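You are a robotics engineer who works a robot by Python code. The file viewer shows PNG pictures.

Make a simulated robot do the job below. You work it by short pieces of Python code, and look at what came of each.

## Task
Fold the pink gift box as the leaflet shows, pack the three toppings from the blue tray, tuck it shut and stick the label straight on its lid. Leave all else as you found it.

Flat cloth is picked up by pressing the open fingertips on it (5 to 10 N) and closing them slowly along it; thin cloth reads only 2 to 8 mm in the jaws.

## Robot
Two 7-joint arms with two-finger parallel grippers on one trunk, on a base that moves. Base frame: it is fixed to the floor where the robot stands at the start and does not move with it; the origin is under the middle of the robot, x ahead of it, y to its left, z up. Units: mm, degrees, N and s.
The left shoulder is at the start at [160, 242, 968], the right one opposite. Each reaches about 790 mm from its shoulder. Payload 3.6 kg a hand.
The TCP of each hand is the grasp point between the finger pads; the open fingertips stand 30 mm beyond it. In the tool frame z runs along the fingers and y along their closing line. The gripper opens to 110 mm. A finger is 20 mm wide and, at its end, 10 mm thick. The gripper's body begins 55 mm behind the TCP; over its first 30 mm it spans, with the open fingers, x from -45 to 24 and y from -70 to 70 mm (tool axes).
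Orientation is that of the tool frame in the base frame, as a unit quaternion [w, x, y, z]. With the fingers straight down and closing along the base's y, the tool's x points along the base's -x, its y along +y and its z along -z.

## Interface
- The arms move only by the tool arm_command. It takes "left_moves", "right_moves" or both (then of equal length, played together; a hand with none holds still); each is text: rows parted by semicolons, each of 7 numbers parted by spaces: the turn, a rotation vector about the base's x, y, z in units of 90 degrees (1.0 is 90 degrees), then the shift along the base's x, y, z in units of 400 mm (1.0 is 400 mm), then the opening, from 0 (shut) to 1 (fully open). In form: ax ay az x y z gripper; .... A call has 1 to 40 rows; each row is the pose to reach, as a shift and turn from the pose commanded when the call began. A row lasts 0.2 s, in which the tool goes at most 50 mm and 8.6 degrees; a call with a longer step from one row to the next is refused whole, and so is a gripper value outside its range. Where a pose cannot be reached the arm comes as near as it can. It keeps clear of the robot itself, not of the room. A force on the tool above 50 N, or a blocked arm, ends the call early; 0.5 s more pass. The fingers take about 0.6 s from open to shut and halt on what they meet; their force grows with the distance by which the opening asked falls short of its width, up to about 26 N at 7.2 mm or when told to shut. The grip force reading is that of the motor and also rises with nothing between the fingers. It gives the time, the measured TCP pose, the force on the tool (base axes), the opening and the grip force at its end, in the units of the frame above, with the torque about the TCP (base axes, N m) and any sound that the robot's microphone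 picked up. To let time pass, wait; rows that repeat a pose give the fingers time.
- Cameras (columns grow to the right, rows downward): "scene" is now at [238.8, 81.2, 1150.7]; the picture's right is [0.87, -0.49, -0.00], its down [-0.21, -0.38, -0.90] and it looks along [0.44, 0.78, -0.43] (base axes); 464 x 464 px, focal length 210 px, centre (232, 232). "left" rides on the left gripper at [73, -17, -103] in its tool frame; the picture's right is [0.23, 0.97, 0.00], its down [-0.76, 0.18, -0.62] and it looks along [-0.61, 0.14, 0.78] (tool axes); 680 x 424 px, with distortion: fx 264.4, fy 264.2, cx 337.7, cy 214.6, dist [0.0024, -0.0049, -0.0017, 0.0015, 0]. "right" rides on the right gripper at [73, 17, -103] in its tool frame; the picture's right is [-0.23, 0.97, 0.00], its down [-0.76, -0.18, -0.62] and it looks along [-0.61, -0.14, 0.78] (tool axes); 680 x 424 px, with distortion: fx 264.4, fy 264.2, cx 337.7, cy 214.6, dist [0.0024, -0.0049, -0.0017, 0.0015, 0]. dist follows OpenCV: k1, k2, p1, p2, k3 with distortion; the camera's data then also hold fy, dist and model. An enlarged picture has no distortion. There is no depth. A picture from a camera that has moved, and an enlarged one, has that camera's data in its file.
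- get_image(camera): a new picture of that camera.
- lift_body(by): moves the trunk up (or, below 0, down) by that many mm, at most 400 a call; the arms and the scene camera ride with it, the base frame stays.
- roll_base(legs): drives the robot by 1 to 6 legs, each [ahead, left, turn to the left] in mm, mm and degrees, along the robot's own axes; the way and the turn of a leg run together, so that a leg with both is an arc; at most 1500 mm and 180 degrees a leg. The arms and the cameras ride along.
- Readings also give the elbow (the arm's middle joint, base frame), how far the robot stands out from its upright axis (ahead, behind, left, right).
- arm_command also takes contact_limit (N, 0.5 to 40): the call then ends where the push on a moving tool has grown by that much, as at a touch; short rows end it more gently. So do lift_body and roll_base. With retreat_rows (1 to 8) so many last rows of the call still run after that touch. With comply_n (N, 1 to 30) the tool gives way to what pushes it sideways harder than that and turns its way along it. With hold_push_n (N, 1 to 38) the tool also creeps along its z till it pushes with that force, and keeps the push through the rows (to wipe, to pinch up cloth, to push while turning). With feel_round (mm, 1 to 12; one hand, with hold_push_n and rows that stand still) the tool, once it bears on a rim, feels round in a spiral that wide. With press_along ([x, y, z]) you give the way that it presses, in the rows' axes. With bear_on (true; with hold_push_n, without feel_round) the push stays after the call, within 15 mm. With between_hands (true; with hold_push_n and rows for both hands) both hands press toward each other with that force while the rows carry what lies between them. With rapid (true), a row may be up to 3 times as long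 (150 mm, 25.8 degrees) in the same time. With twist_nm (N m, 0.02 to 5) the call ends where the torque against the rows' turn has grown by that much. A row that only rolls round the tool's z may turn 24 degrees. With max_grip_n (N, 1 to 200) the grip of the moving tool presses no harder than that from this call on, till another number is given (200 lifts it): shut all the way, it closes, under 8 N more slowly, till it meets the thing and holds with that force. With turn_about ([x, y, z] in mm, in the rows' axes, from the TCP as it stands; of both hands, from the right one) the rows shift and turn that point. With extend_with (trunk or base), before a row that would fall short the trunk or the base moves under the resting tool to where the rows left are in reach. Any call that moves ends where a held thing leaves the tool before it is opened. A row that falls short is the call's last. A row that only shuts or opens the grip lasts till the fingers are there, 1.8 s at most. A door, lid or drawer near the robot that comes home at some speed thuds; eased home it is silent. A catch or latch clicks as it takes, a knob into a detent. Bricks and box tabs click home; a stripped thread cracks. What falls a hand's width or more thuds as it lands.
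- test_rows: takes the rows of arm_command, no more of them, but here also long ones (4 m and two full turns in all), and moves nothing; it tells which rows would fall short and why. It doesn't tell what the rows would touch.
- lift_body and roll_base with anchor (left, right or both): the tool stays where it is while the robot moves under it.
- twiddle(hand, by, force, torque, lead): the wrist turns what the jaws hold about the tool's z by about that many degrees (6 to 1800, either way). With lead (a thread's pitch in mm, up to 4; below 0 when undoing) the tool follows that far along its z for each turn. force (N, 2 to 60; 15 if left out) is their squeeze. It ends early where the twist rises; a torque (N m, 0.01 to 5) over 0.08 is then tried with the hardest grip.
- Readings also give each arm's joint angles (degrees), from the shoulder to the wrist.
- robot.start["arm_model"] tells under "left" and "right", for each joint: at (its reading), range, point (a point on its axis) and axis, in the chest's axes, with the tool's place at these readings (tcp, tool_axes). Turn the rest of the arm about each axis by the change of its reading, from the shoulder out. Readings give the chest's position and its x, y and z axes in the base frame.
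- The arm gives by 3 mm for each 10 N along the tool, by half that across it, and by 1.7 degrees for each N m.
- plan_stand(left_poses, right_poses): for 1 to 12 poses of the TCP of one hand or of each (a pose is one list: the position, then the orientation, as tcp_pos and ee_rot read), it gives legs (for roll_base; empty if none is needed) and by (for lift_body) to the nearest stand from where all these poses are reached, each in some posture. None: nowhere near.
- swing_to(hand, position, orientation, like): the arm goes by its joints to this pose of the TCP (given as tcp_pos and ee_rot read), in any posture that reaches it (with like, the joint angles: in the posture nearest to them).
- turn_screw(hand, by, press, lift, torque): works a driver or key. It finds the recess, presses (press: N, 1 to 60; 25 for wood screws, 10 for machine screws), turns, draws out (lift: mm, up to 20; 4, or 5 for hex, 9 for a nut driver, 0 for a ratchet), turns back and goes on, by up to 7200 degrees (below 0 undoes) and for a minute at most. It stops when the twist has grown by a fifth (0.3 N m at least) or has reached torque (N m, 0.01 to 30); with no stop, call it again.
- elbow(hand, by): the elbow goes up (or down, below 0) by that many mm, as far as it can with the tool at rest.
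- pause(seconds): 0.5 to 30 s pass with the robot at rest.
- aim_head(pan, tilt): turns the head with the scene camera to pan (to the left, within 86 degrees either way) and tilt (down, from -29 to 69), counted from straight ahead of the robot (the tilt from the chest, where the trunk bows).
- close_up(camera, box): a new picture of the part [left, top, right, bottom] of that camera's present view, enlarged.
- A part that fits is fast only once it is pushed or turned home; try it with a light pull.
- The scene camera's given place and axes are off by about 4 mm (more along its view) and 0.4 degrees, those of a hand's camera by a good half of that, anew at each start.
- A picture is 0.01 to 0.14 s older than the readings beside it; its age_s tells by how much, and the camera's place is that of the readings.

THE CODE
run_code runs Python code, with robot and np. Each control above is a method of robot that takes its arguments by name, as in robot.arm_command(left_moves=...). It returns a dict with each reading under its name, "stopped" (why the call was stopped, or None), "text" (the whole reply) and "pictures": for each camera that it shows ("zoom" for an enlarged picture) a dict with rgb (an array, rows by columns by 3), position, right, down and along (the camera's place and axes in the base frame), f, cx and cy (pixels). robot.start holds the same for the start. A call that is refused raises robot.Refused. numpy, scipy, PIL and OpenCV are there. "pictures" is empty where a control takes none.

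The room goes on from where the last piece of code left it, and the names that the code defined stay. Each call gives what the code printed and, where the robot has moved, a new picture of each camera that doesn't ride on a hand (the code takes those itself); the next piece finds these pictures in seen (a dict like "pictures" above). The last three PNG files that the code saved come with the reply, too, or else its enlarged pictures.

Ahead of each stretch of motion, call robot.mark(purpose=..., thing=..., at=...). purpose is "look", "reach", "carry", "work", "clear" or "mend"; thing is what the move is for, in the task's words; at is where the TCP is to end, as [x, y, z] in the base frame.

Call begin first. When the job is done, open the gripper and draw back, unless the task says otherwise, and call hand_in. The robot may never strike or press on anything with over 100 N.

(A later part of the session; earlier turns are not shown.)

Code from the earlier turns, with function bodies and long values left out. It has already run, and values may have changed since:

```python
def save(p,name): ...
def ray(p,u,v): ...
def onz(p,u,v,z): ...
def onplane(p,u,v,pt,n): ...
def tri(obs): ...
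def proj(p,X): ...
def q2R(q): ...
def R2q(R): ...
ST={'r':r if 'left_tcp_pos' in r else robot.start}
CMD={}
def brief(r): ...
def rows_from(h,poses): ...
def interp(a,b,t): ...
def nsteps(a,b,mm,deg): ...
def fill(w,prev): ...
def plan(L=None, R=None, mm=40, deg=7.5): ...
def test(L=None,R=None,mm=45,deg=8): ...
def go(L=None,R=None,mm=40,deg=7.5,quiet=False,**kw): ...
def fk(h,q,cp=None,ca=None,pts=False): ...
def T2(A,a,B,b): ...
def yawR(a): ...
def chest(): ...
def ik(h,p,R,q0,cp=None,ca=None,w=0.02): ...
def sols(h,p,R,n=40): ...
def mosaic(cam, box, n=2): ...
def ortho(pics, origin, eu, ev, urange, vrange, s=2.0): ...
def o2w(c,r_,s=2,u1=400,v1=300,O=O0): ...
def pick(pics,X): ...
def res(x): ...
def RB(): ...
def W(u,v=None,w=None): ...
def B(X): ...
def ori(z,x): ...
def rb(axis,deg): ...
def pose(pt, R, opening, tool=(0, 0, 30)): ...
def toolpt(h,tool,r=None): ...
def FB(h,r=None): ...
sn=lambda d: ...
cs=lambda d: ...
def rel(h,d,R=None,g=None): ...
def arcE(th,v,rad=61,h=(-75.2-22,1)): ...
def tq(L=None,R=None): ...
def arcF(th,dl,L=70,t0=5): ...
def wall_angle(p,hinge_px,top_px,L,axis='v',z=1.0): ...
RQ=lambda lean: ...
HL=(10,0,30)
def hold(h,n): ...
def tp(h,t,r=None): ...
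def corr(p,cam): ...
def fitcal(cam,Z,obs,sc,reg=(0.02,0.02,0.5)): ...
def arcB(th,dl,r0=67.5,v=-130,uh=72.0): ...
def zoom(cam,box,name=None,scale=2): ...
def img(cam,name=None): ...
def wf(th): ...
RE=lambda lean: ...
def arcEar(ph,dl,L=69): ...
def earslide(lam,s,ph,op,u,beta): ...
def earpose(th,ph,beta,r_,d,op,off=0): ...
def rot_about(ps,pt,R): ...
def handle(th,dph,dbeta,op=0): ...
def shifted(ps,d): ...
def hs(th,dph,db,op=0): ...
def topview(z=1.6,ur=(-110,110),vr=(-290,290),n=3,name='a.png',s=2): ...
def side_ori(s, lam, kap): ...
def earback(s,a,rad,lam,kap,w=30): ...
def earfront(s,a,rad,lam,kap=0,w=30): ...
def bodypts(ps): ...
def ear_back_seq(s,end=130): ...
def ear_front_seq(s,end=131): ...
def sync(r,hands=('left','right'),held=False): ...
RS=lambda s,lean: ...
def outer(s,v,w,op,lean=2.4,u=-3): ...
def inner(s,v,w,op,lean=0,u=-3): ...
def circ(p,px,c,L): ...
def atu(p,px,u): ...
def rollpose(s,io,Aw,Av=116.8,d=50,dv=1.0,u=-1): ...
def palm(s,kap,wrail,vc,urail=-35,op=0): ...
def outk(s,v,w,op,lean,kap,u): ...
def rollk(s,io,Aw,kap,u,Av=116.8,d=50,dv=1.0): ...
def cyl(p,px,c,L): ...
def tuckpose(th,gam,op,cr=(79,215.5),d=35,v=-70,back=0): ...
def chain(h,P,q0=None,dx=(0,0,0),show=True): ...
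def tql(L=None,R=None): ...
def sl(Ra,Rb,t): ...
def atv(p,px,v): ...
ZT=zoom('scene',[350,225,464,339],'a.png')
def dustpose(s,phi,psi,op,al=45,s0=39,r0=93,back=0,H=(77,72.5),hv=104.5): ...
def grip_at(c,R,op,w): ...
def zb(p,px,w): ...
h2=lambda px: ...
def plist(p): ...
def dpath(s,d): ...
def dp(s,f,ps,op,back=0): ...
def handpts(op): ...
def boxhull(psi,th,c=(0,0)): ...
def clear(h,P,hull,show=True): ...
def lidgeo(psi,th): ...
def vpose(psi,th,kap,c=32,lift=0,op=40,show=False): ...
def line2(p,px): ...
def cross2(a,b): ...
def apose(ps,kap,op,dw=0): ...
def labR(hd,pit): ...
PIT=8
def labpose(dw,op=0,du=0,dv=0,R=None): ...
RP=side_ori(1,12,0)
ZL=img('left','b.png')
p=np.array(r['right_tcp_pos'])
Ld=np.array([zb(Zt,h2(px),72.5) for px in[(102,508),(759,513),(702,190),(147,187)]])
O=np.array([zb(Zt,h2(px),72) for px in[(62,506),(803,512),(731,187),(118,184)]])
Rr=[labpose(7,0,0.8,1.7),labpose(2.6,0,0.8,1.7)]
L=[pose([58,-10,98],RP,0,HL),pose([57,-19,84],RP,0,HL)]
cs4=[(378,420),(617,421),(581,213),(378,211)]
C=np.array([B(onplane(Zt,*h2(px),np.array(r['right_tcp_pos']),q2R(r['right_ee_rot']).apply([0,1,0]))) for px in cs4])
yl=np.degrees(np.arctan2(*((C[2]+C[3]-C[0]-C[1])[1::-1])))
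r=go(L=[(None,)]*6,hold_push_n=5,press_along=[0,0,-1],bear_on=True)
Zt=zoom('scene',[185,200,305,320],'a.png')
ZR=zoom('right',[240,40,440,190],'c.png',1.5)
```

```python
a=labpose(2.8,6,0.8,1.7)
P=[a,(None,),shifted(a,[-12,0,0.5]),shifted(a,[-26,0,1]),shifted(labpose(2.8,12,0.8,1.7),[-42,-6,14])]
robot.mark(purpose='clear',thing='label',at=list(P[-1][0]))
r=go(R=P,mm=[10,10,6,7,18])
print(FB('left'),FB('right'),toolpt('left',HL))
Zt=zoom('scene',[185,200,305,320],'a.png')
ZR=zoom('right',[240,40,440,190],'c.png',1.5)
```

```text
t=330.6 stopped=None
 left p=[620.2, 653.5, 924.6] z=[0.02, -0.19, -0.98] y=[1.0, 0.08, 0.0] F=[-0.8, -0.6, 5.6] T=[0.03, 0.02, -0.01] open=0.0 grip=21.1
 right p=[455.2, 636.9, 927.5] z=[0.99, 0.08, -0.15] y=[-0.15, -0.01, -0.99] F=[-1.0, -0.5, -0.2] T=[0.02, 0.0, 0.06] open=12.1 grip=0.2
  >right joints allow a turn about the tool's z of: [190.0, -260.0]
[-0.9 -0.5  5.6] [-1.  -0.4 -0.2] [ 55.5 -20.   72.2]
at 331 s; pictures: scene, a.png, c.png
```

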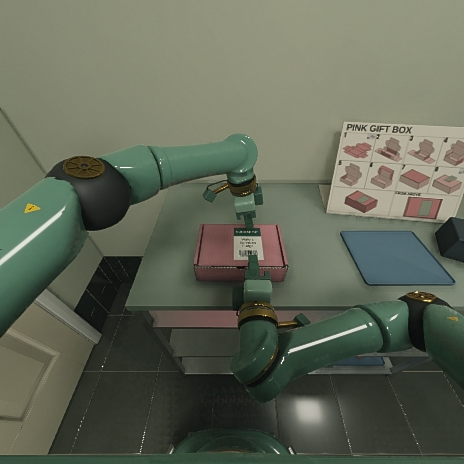

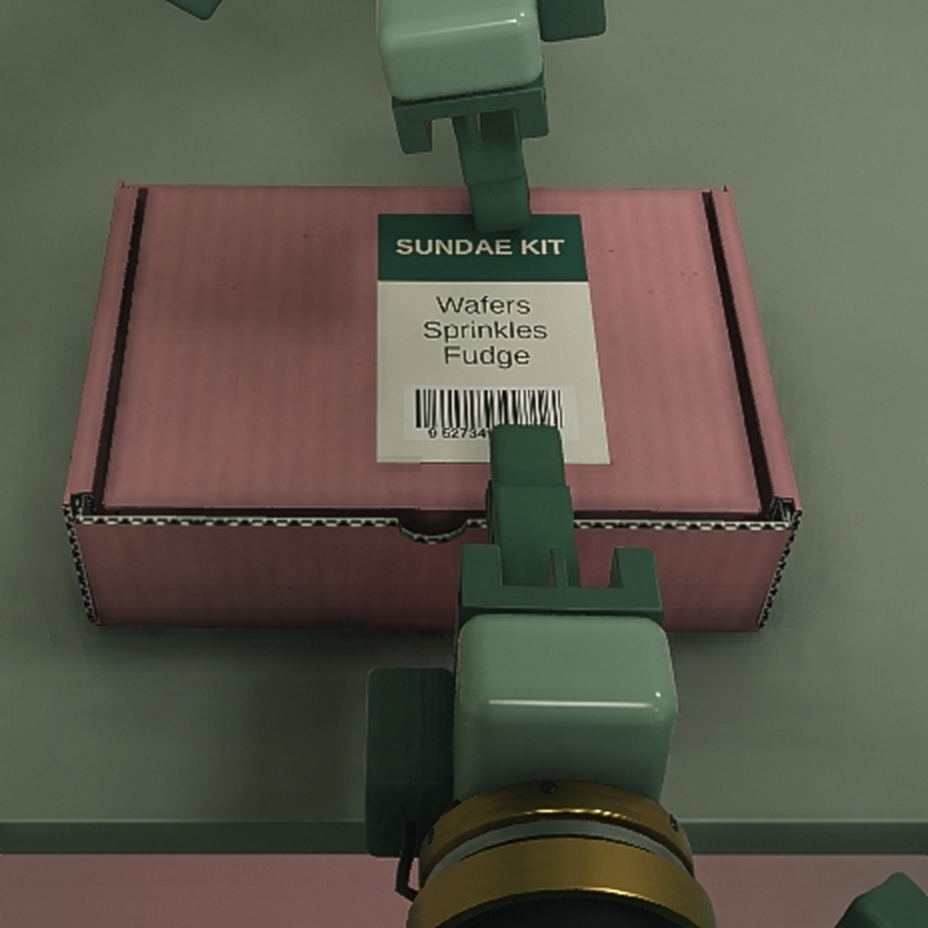

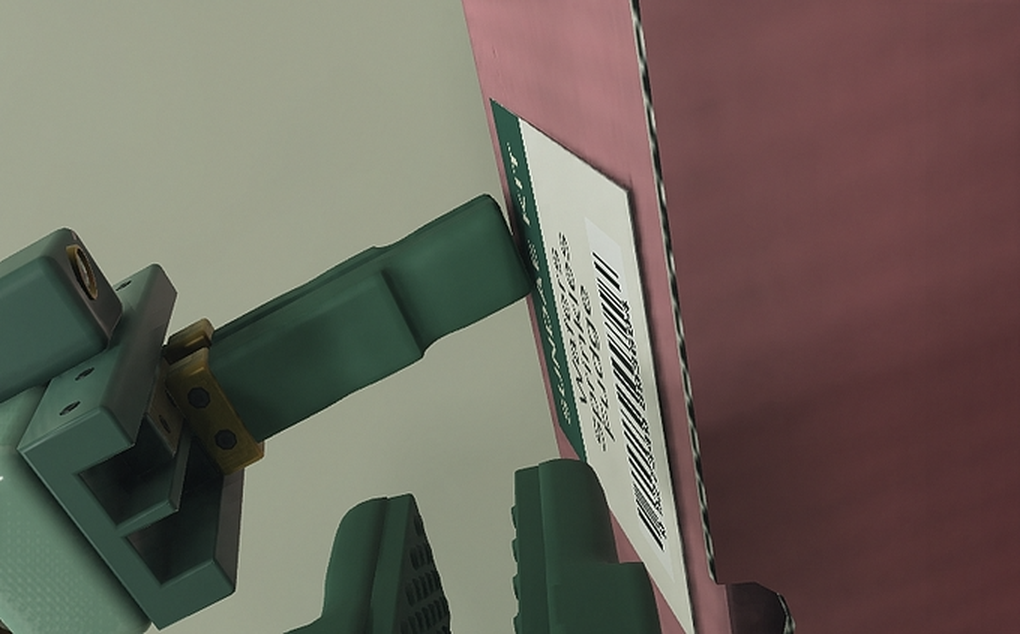

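```python
sync(ST['r'],['left'])
R0_=CMD['right'][1]; Re=rb('w',-10)*rb('v',35)*R0_
Rr=[rel('right',[-4,-20,12],g=0.3),rel('right',[-14,-70,40],sl(R0_,Re,0.4),0.6),rel('right',[-20,-130,70],Re,1.0)]
L=[pose([53,-20,84],RP,0,HL),pose([20,-21,85],RP,0,HL),pose([3,-21,79],RP,0,HL)]
print(tq(L=L,R=Rr)); clear('right',Rr,boxhull(90,90))
robot.mark(purpose='work',thing='label',at=list(pose([3,-21,73],RP,0,HL)[0]))
r=go(L=L,R=Rr,mm=35,quiet=True); print(r['stopped'],toolpt('left',HL),FB('left'))
r=go(L=[(None,)]*7,hold_push_n=10,press_along=[0,0,-1]); print(FB('left'),toolpt('left',HL))
Zt=zoom('scene',[185,200,305,320],'a.png')
ZR=img('right','c.png')
```

```text
right hand would fall short: row 4, 5, 6 (row 4: joint 4 at its end (1 is at the shoulder); short by 22.0 mm and 7.0 degrees; the last pose is in reach with the trunk moved by 50.0 mm; with extend_with the robot looks for a place 
right 6 [(15, 59), (23, 81), (32, 96), (42, 99), (54, 103), (67, 109)]
  !! left is 12.3 off its aim
  !! right is 67.5 off its aim
None [ 14.4 -19.2  82.9] [0.4 0.2 0.7]
t=333.4 stopped=None
 left p=[579.7, 649.8, 923.8] z=[0.02, -0.21, -0.98] y=[1.0, 0.1, -0.0] F=[0.2, 0.7, 10.5] T=[0.07, -0.06, 0.01] open=0.0 grip=20.4
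 right p=[447.8, 565.3, 965.8] z=[0.92, 0.01, -0.4] y=[-0.4, 0.01, -0.92] F=[-0.4, -0.4, 0.5] T=[0.0, -0.04, -0.02] open=81.3 grip=0.2
  >left joints allow a turn about the tool's z of: [170.0, -200.0]
[ 0.3  0.7 10.5] [ 14.6 -20.6  71.4]
at 333 s; pictures: scene, a.png, c.png
```

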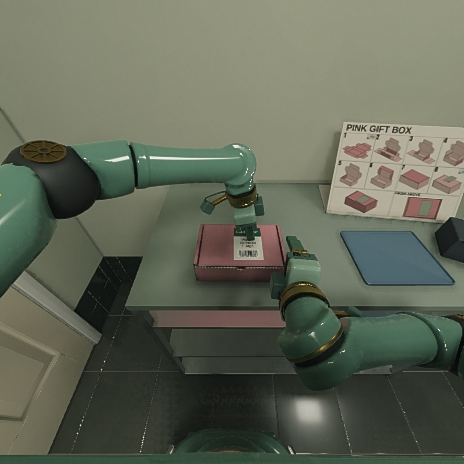

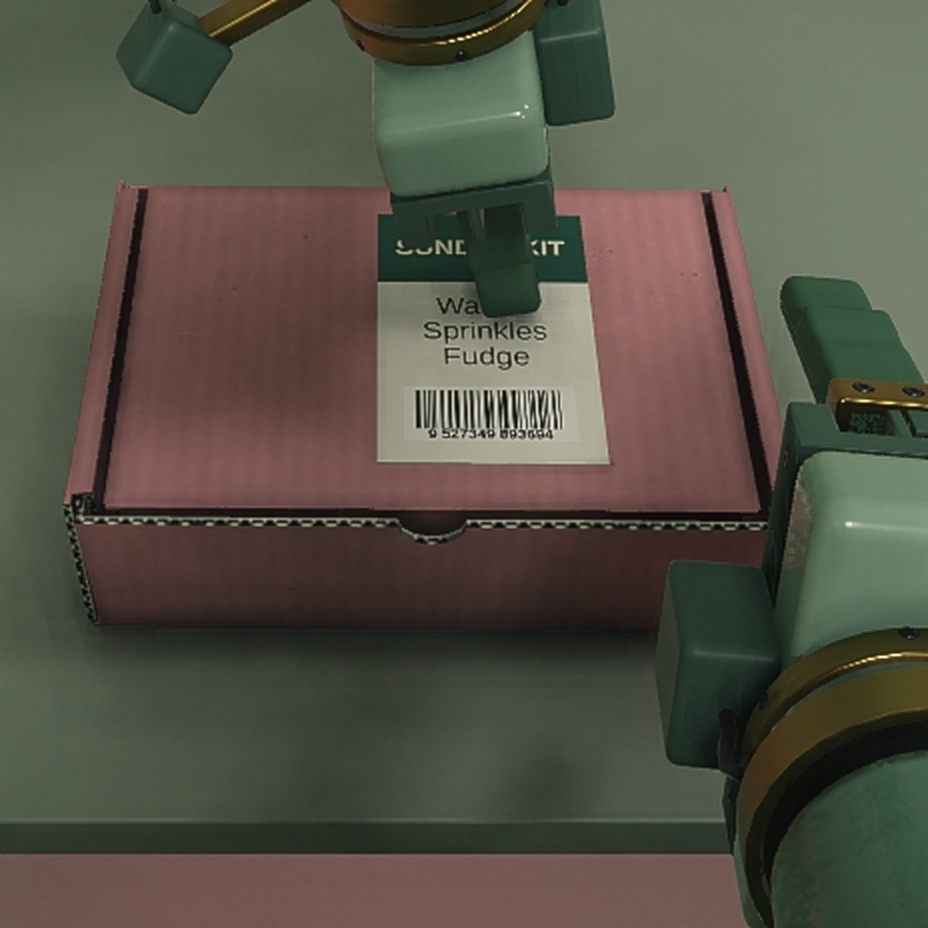

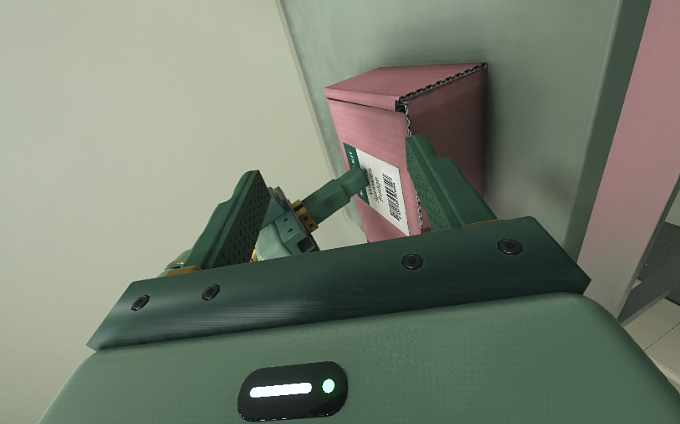

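```python
sync(ST['r'])
R0_=CMD['right'][1]; Re=labR(8,45)
Rr=[rel('right',[6,-22,10],g=0.8),pose([-62,-185,150],sl(R0_,Re,0.5),100),pose([-30,-255,160],Re,110)]
L=[pose([10,-21,83],RP,0,HL),pose([-25,-21,83],RP,0,HL),pose([-42,-21,77],RP,0,HL)]
t=tq(L=L,R=Rr); print(t); clear('right',Rr,boxhull(90,90))
assert t.startswith('every')
robot.mark(purpose='work',thing='label',at=list(pose([-42,-21,72],RP,0,HL)[0]))
r=go(L=L,R=Rr,mm=40,quiet=True); print(r['stopped'],toolpt('left',HL),FB('left'))
r=go(L=[(None,)]*7,hold_push_n=10,press_along=[0,0,-1]); print(FB('left'),toolpt('left',HL))
Zt=zoom('scene',[185,200,305,320],'a.png')
```

```text
right hand would fall short: row 1, 2, 3, 4, 5 (row 1: joint 4 at its end (1 is at the shoulder); short by 23.0 mm and 0.0 degrees; another posture of the arm reaches the last pose; with extend_with the robot looks for a place fro
right 6 [(30, 93), (27, 97), (60, 100), (85, 105), (102, 109), (126, 114)]
Traceback (most recent call last):
  File "code167", line 6, in <module>
    assert t.startswith('every')
           ~~~~~~~~~~~~^^^^^^^^^
AssertionError
at 333 s; pictures: scene
```

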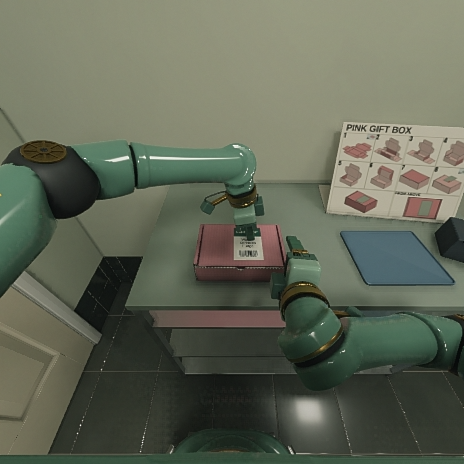

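```python
print(ST['r']['right_joint angles'],toolpt('right',(0,0,30)),toolpt('right',(0,0,-190)))
Re=labR(0,50)
Rr=[rel('right',[28,-14,8],g=0.8),pose([-30,-175,160],sl(R0_,Re,0.5),100),pose([5,-245,165],Re,110)]
t=tq(L=L,R=Rr); print(t); clear('right',Rr,boxhull(90,90))
assert t.startswith('every')
robot.mark(purpose='work',thing='label',at=list(pose([-42,-21,72],RP,0,HL)[0]))
r=go(L=L,R=Rr,mm=40,quiet=True); print(r['stopped'],toolpt('left',HL),FB('left'))
r=go(L=[(None,)]*7,hold_push_n=10,press_along=[0,0,-1]); print(FB('left'),toolpt('left',HL))
Zt=zoom('scene',[185,200,305,320],'a.png')
```

```text
[52.1, 30.7, -77.4, 143.8, 39.7, -147.7, 44.8] [-96.9 -98.5 132.9] [-298.3  -82.4  219.9]
every row is in reach
right 7 [(17, 91), (24, 98), (31, 105), (47, 112), (70, 115), (94, 119), (112, 124)]
None [-42.6 -19.8  75.5] [-0.2 -0.3  0.7]
t=336.8 stopped=None
 left p=[522.9, 644.5, 922.3] z=[0.02, -0.21, -0.98] y=[1.0, 0.09, -0.0] F=[-1.0, 1.2, 8.0] T=[0.08, 0.02, 0.04] open=0.0 grip=20.2
 right p=[570.0, 426.0, 1009.0] z=[0.64, 0.06, -0.77] y=[-0.76, -0.07, -0.64] F=[0.3, 0.6, 0.4] T=[0.03, 0.05, -0.01] open=110.0 grip=0.0
  >left joints allow a turn about the tool's z of: [190.0, -200.0]
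[-0.9  1.3  8. ] [-42.4 -20.8  69.9]
at 337 s; pictures: scene, a.png
```

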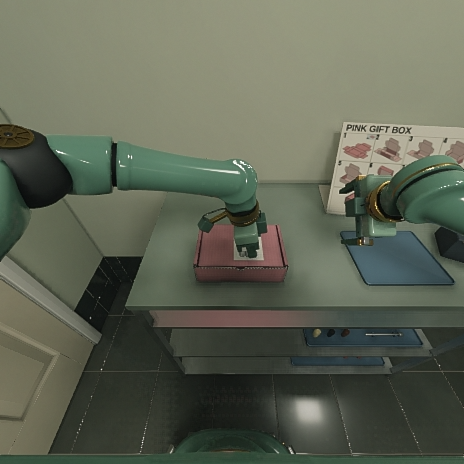

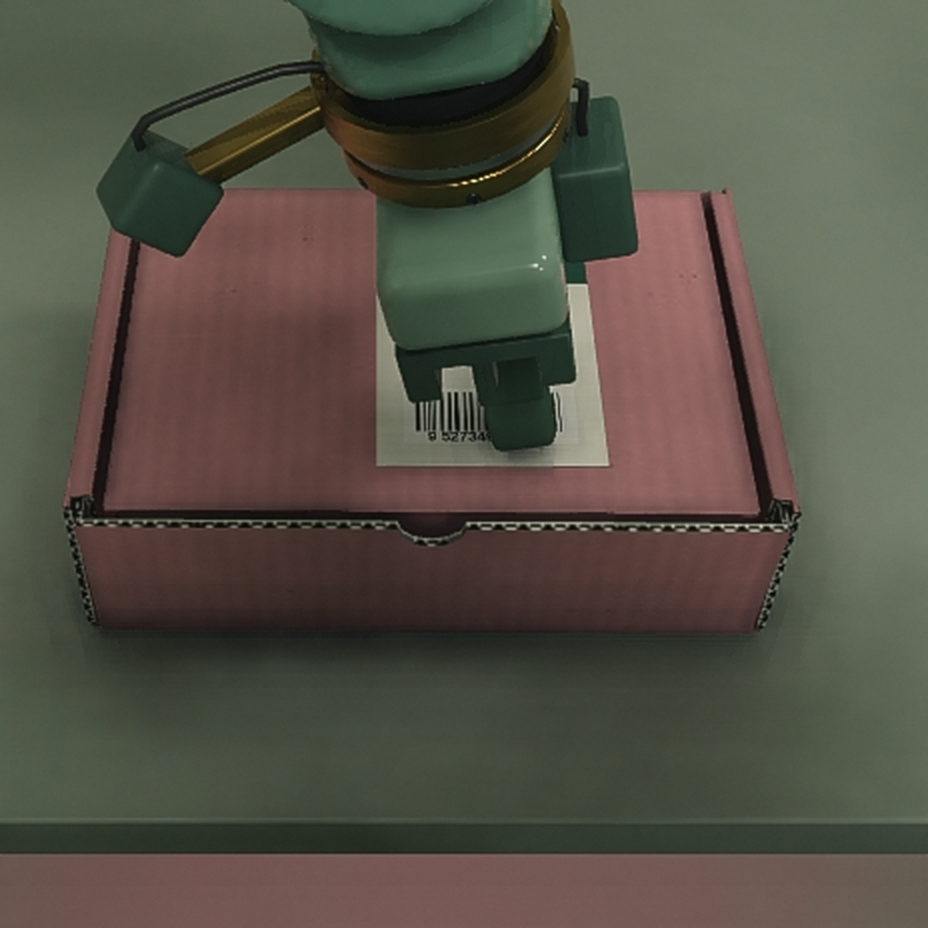

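```python
r=go(L=[(None,)]*6,hold_push_n=15,press_along=[0,0,-1],quiet=True); print(r['stopped'],FB('left'),toolpt('left',HL),[l for l in r['text'].split('\n') if 'heard' in l])
L=[rel('left',[0,0,10]),pose([-44,0,115],RP,20,HL),pose([-46,110,160],side_ori(1,20,0),70,HL),pose([-48,220,175],side_ori(1,25,0),110,HL)]
t=tq(L=L); print(t); assert t.startswith('every')
robot.mark(purpose='clear',thing='label',at=list(L[-1][0]))
r=go(L=L,mm=[10,30,42,42])
Zt=zoom('scene',[185,200,305,320],'a.png')
ZL=img('left','b.png'); ZR=img('right','c.png')
```

```text
!! left is 5.4 off its aim
None [-0.7  2.1 14.2] [-42.4 -20.7  69.7] []
every row is in reach
t=340.5 stopped=None
 left p=[494.6, 888.8, 1026.6] z=[0.04, -0.42, -0.91] y=[1.0, 0.09, 0.0] F=[0.2, 0.3, 0.3] T=[0.01, 0.02, -0.01] open=109.8 grip=0.1
 right p=[570.8, 426.0, 1009.1] z=[0.64, 0.06, -0.77] y=[-0.76, -0.07, -0.64] F=[-0.3, -0.3, -0.2] T=[0.01, 0.0, 0.03] open=110.0 grip=0.0
  >left joints allow a turn about the tool's z of: [200.0, -220.0]
at 340 s; pictures: scene, a.png, b.png, c.png
```

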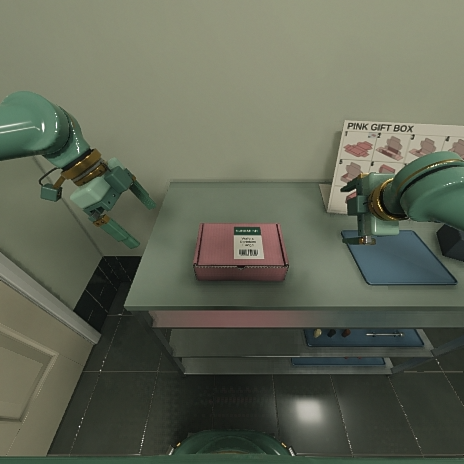

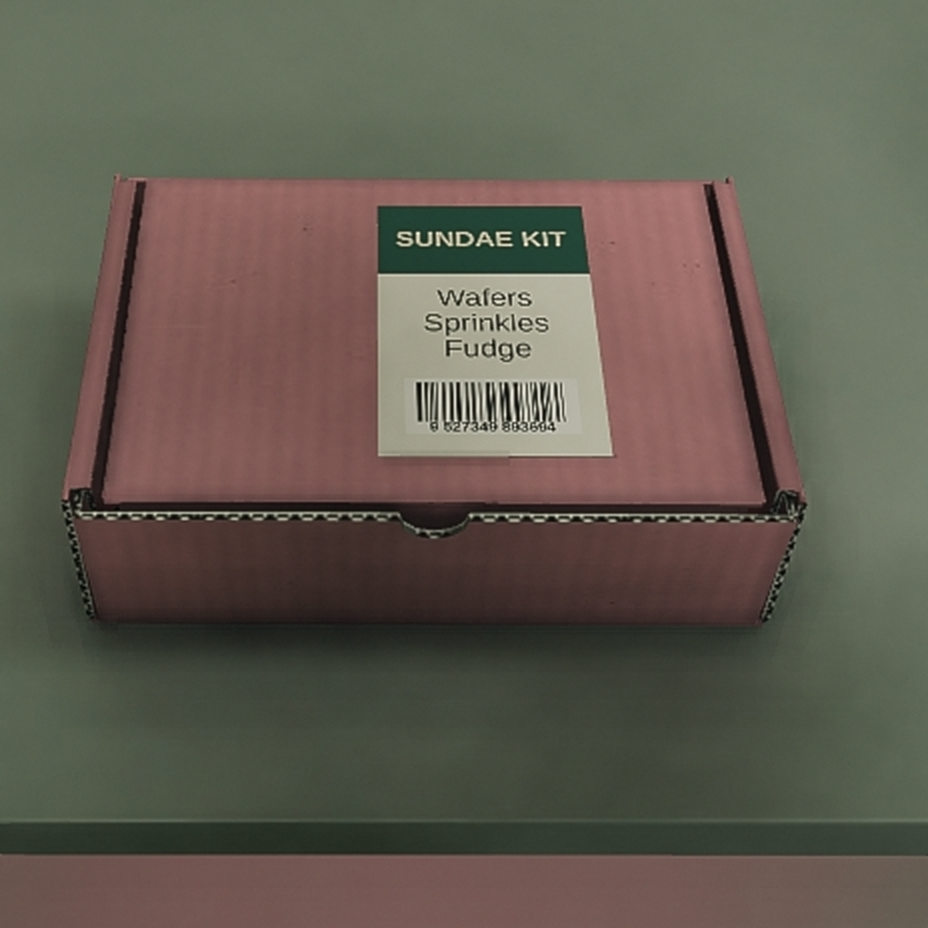

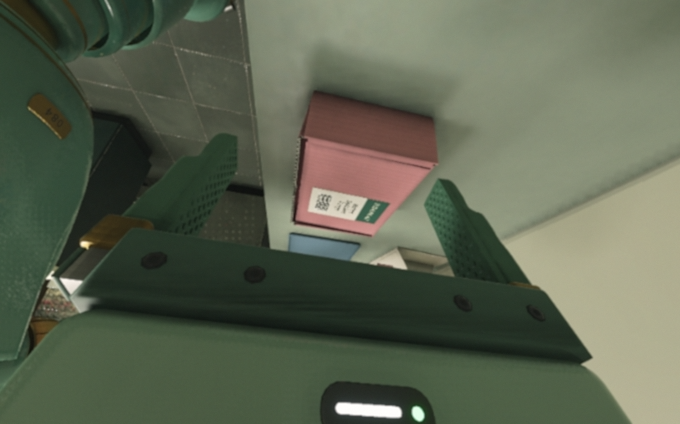

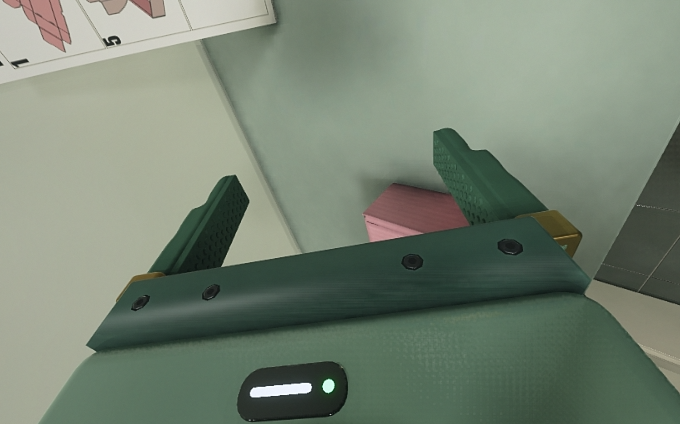

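```python
O=np.array([zb(Zt,h2(px),72) for px in[(61,500),(807,505),(734,179),(114,176)]])
C=np.array([zb(Zt,h2(px),73) for px in[(378,456),(613,457),(582,207),(377,206)]])
yw=lambda Q:(np.degrees(np.arctan2(*((Q[2]+Q[3]-Q[0]-Q[1])[1::-1]))).round(2),np.degrees(np.arctan2((Q[1]+Q[2]-Q[0]-Q[3])[0],(Q[0]+Q[3]-Q[1]-Q[2])[1])).round(2))
print('box',O.mean(0),yw(O),'label',C.mean(0),yw(C),'offset',C.mean(0)-O.mean(0))
Zc=zoom('scene',[185,245,245,290],'a.png')
ZT2=zoom('scene',[335,200,464,329],'b.png')
S=img('scene')
for X in [onz(ZT,x/2,y/2,828) for x,y in[(28,232),(290,745),(650,228)]]: print(X.round(),(proj(ZT2,X)*2).round())
```

```text
box [ 1.6 -1.7 72. ] (np.float64(0.0), np.float64(-0.12)) label [  1.8 -21.8  73. ] (np.float64(-0.05), np.float64(-0.04)) offset [  0.3 -20.    1. ]
[703. 348. 828.] [ 55. 223.]
[516. 332. 828.] [245. 590.]
[728. 123. 828.] [558. 219.]
at 340 s; pictures: a.png, b.png
```

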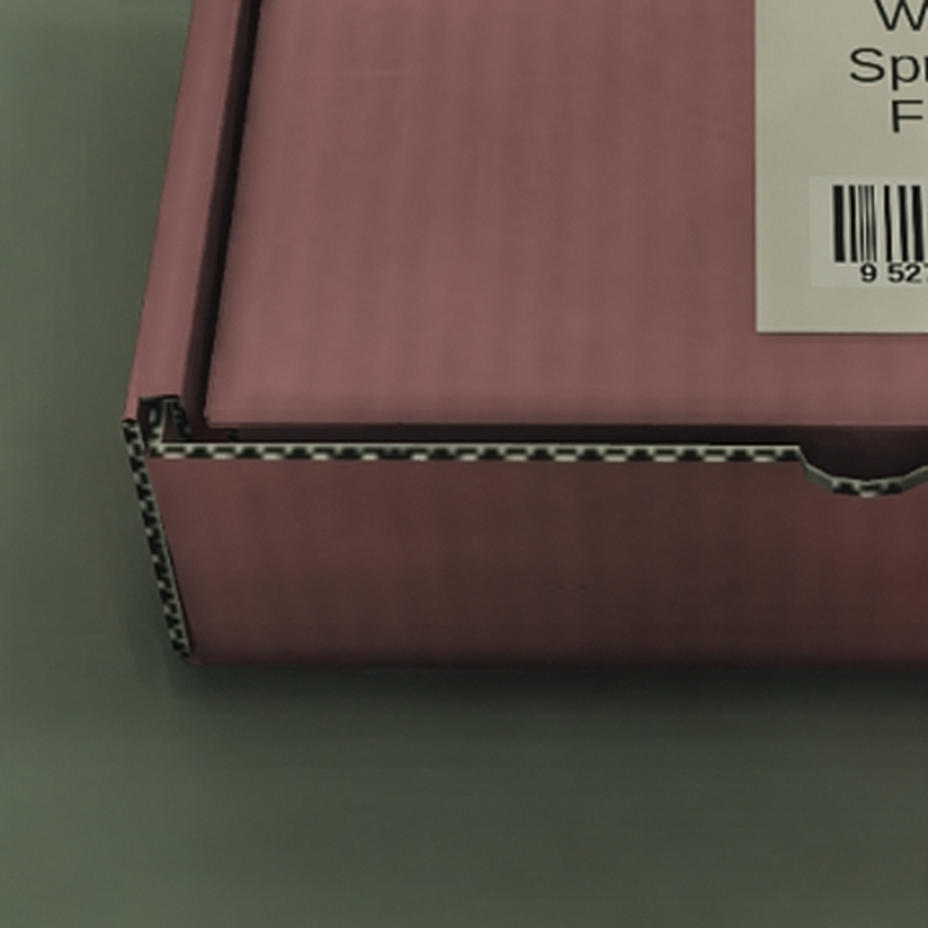

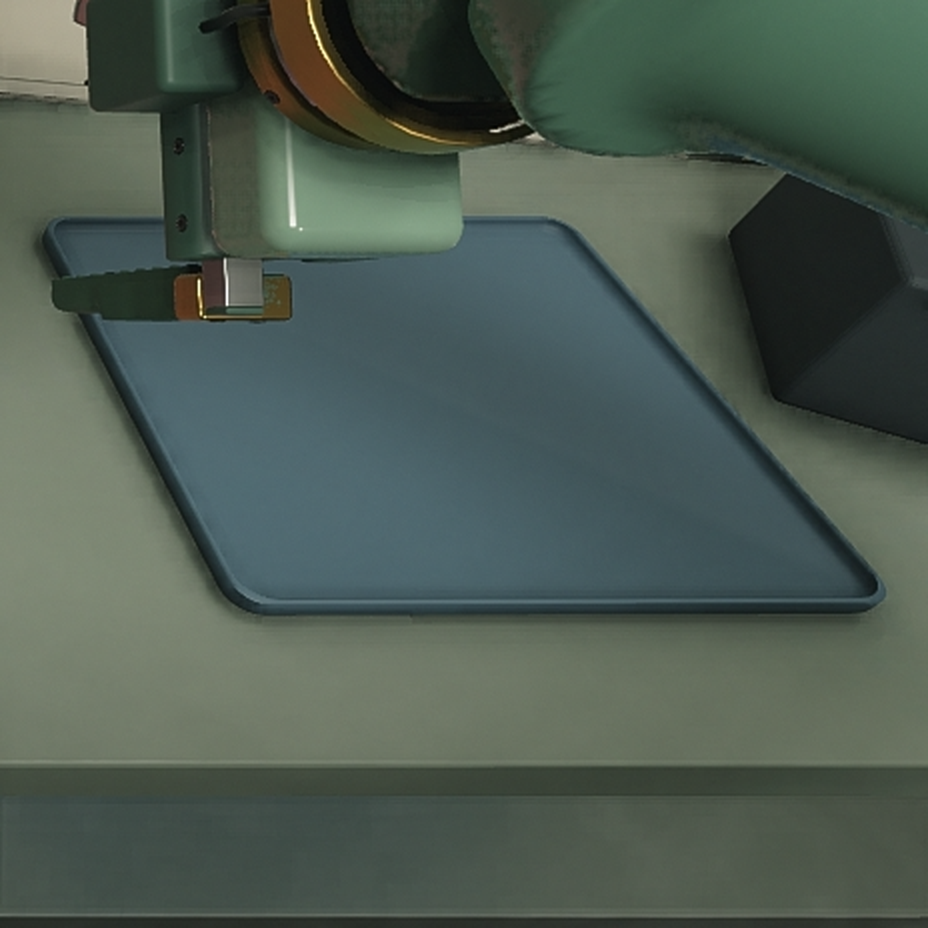

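Request:
hand_in()

```text
Handed in.
```

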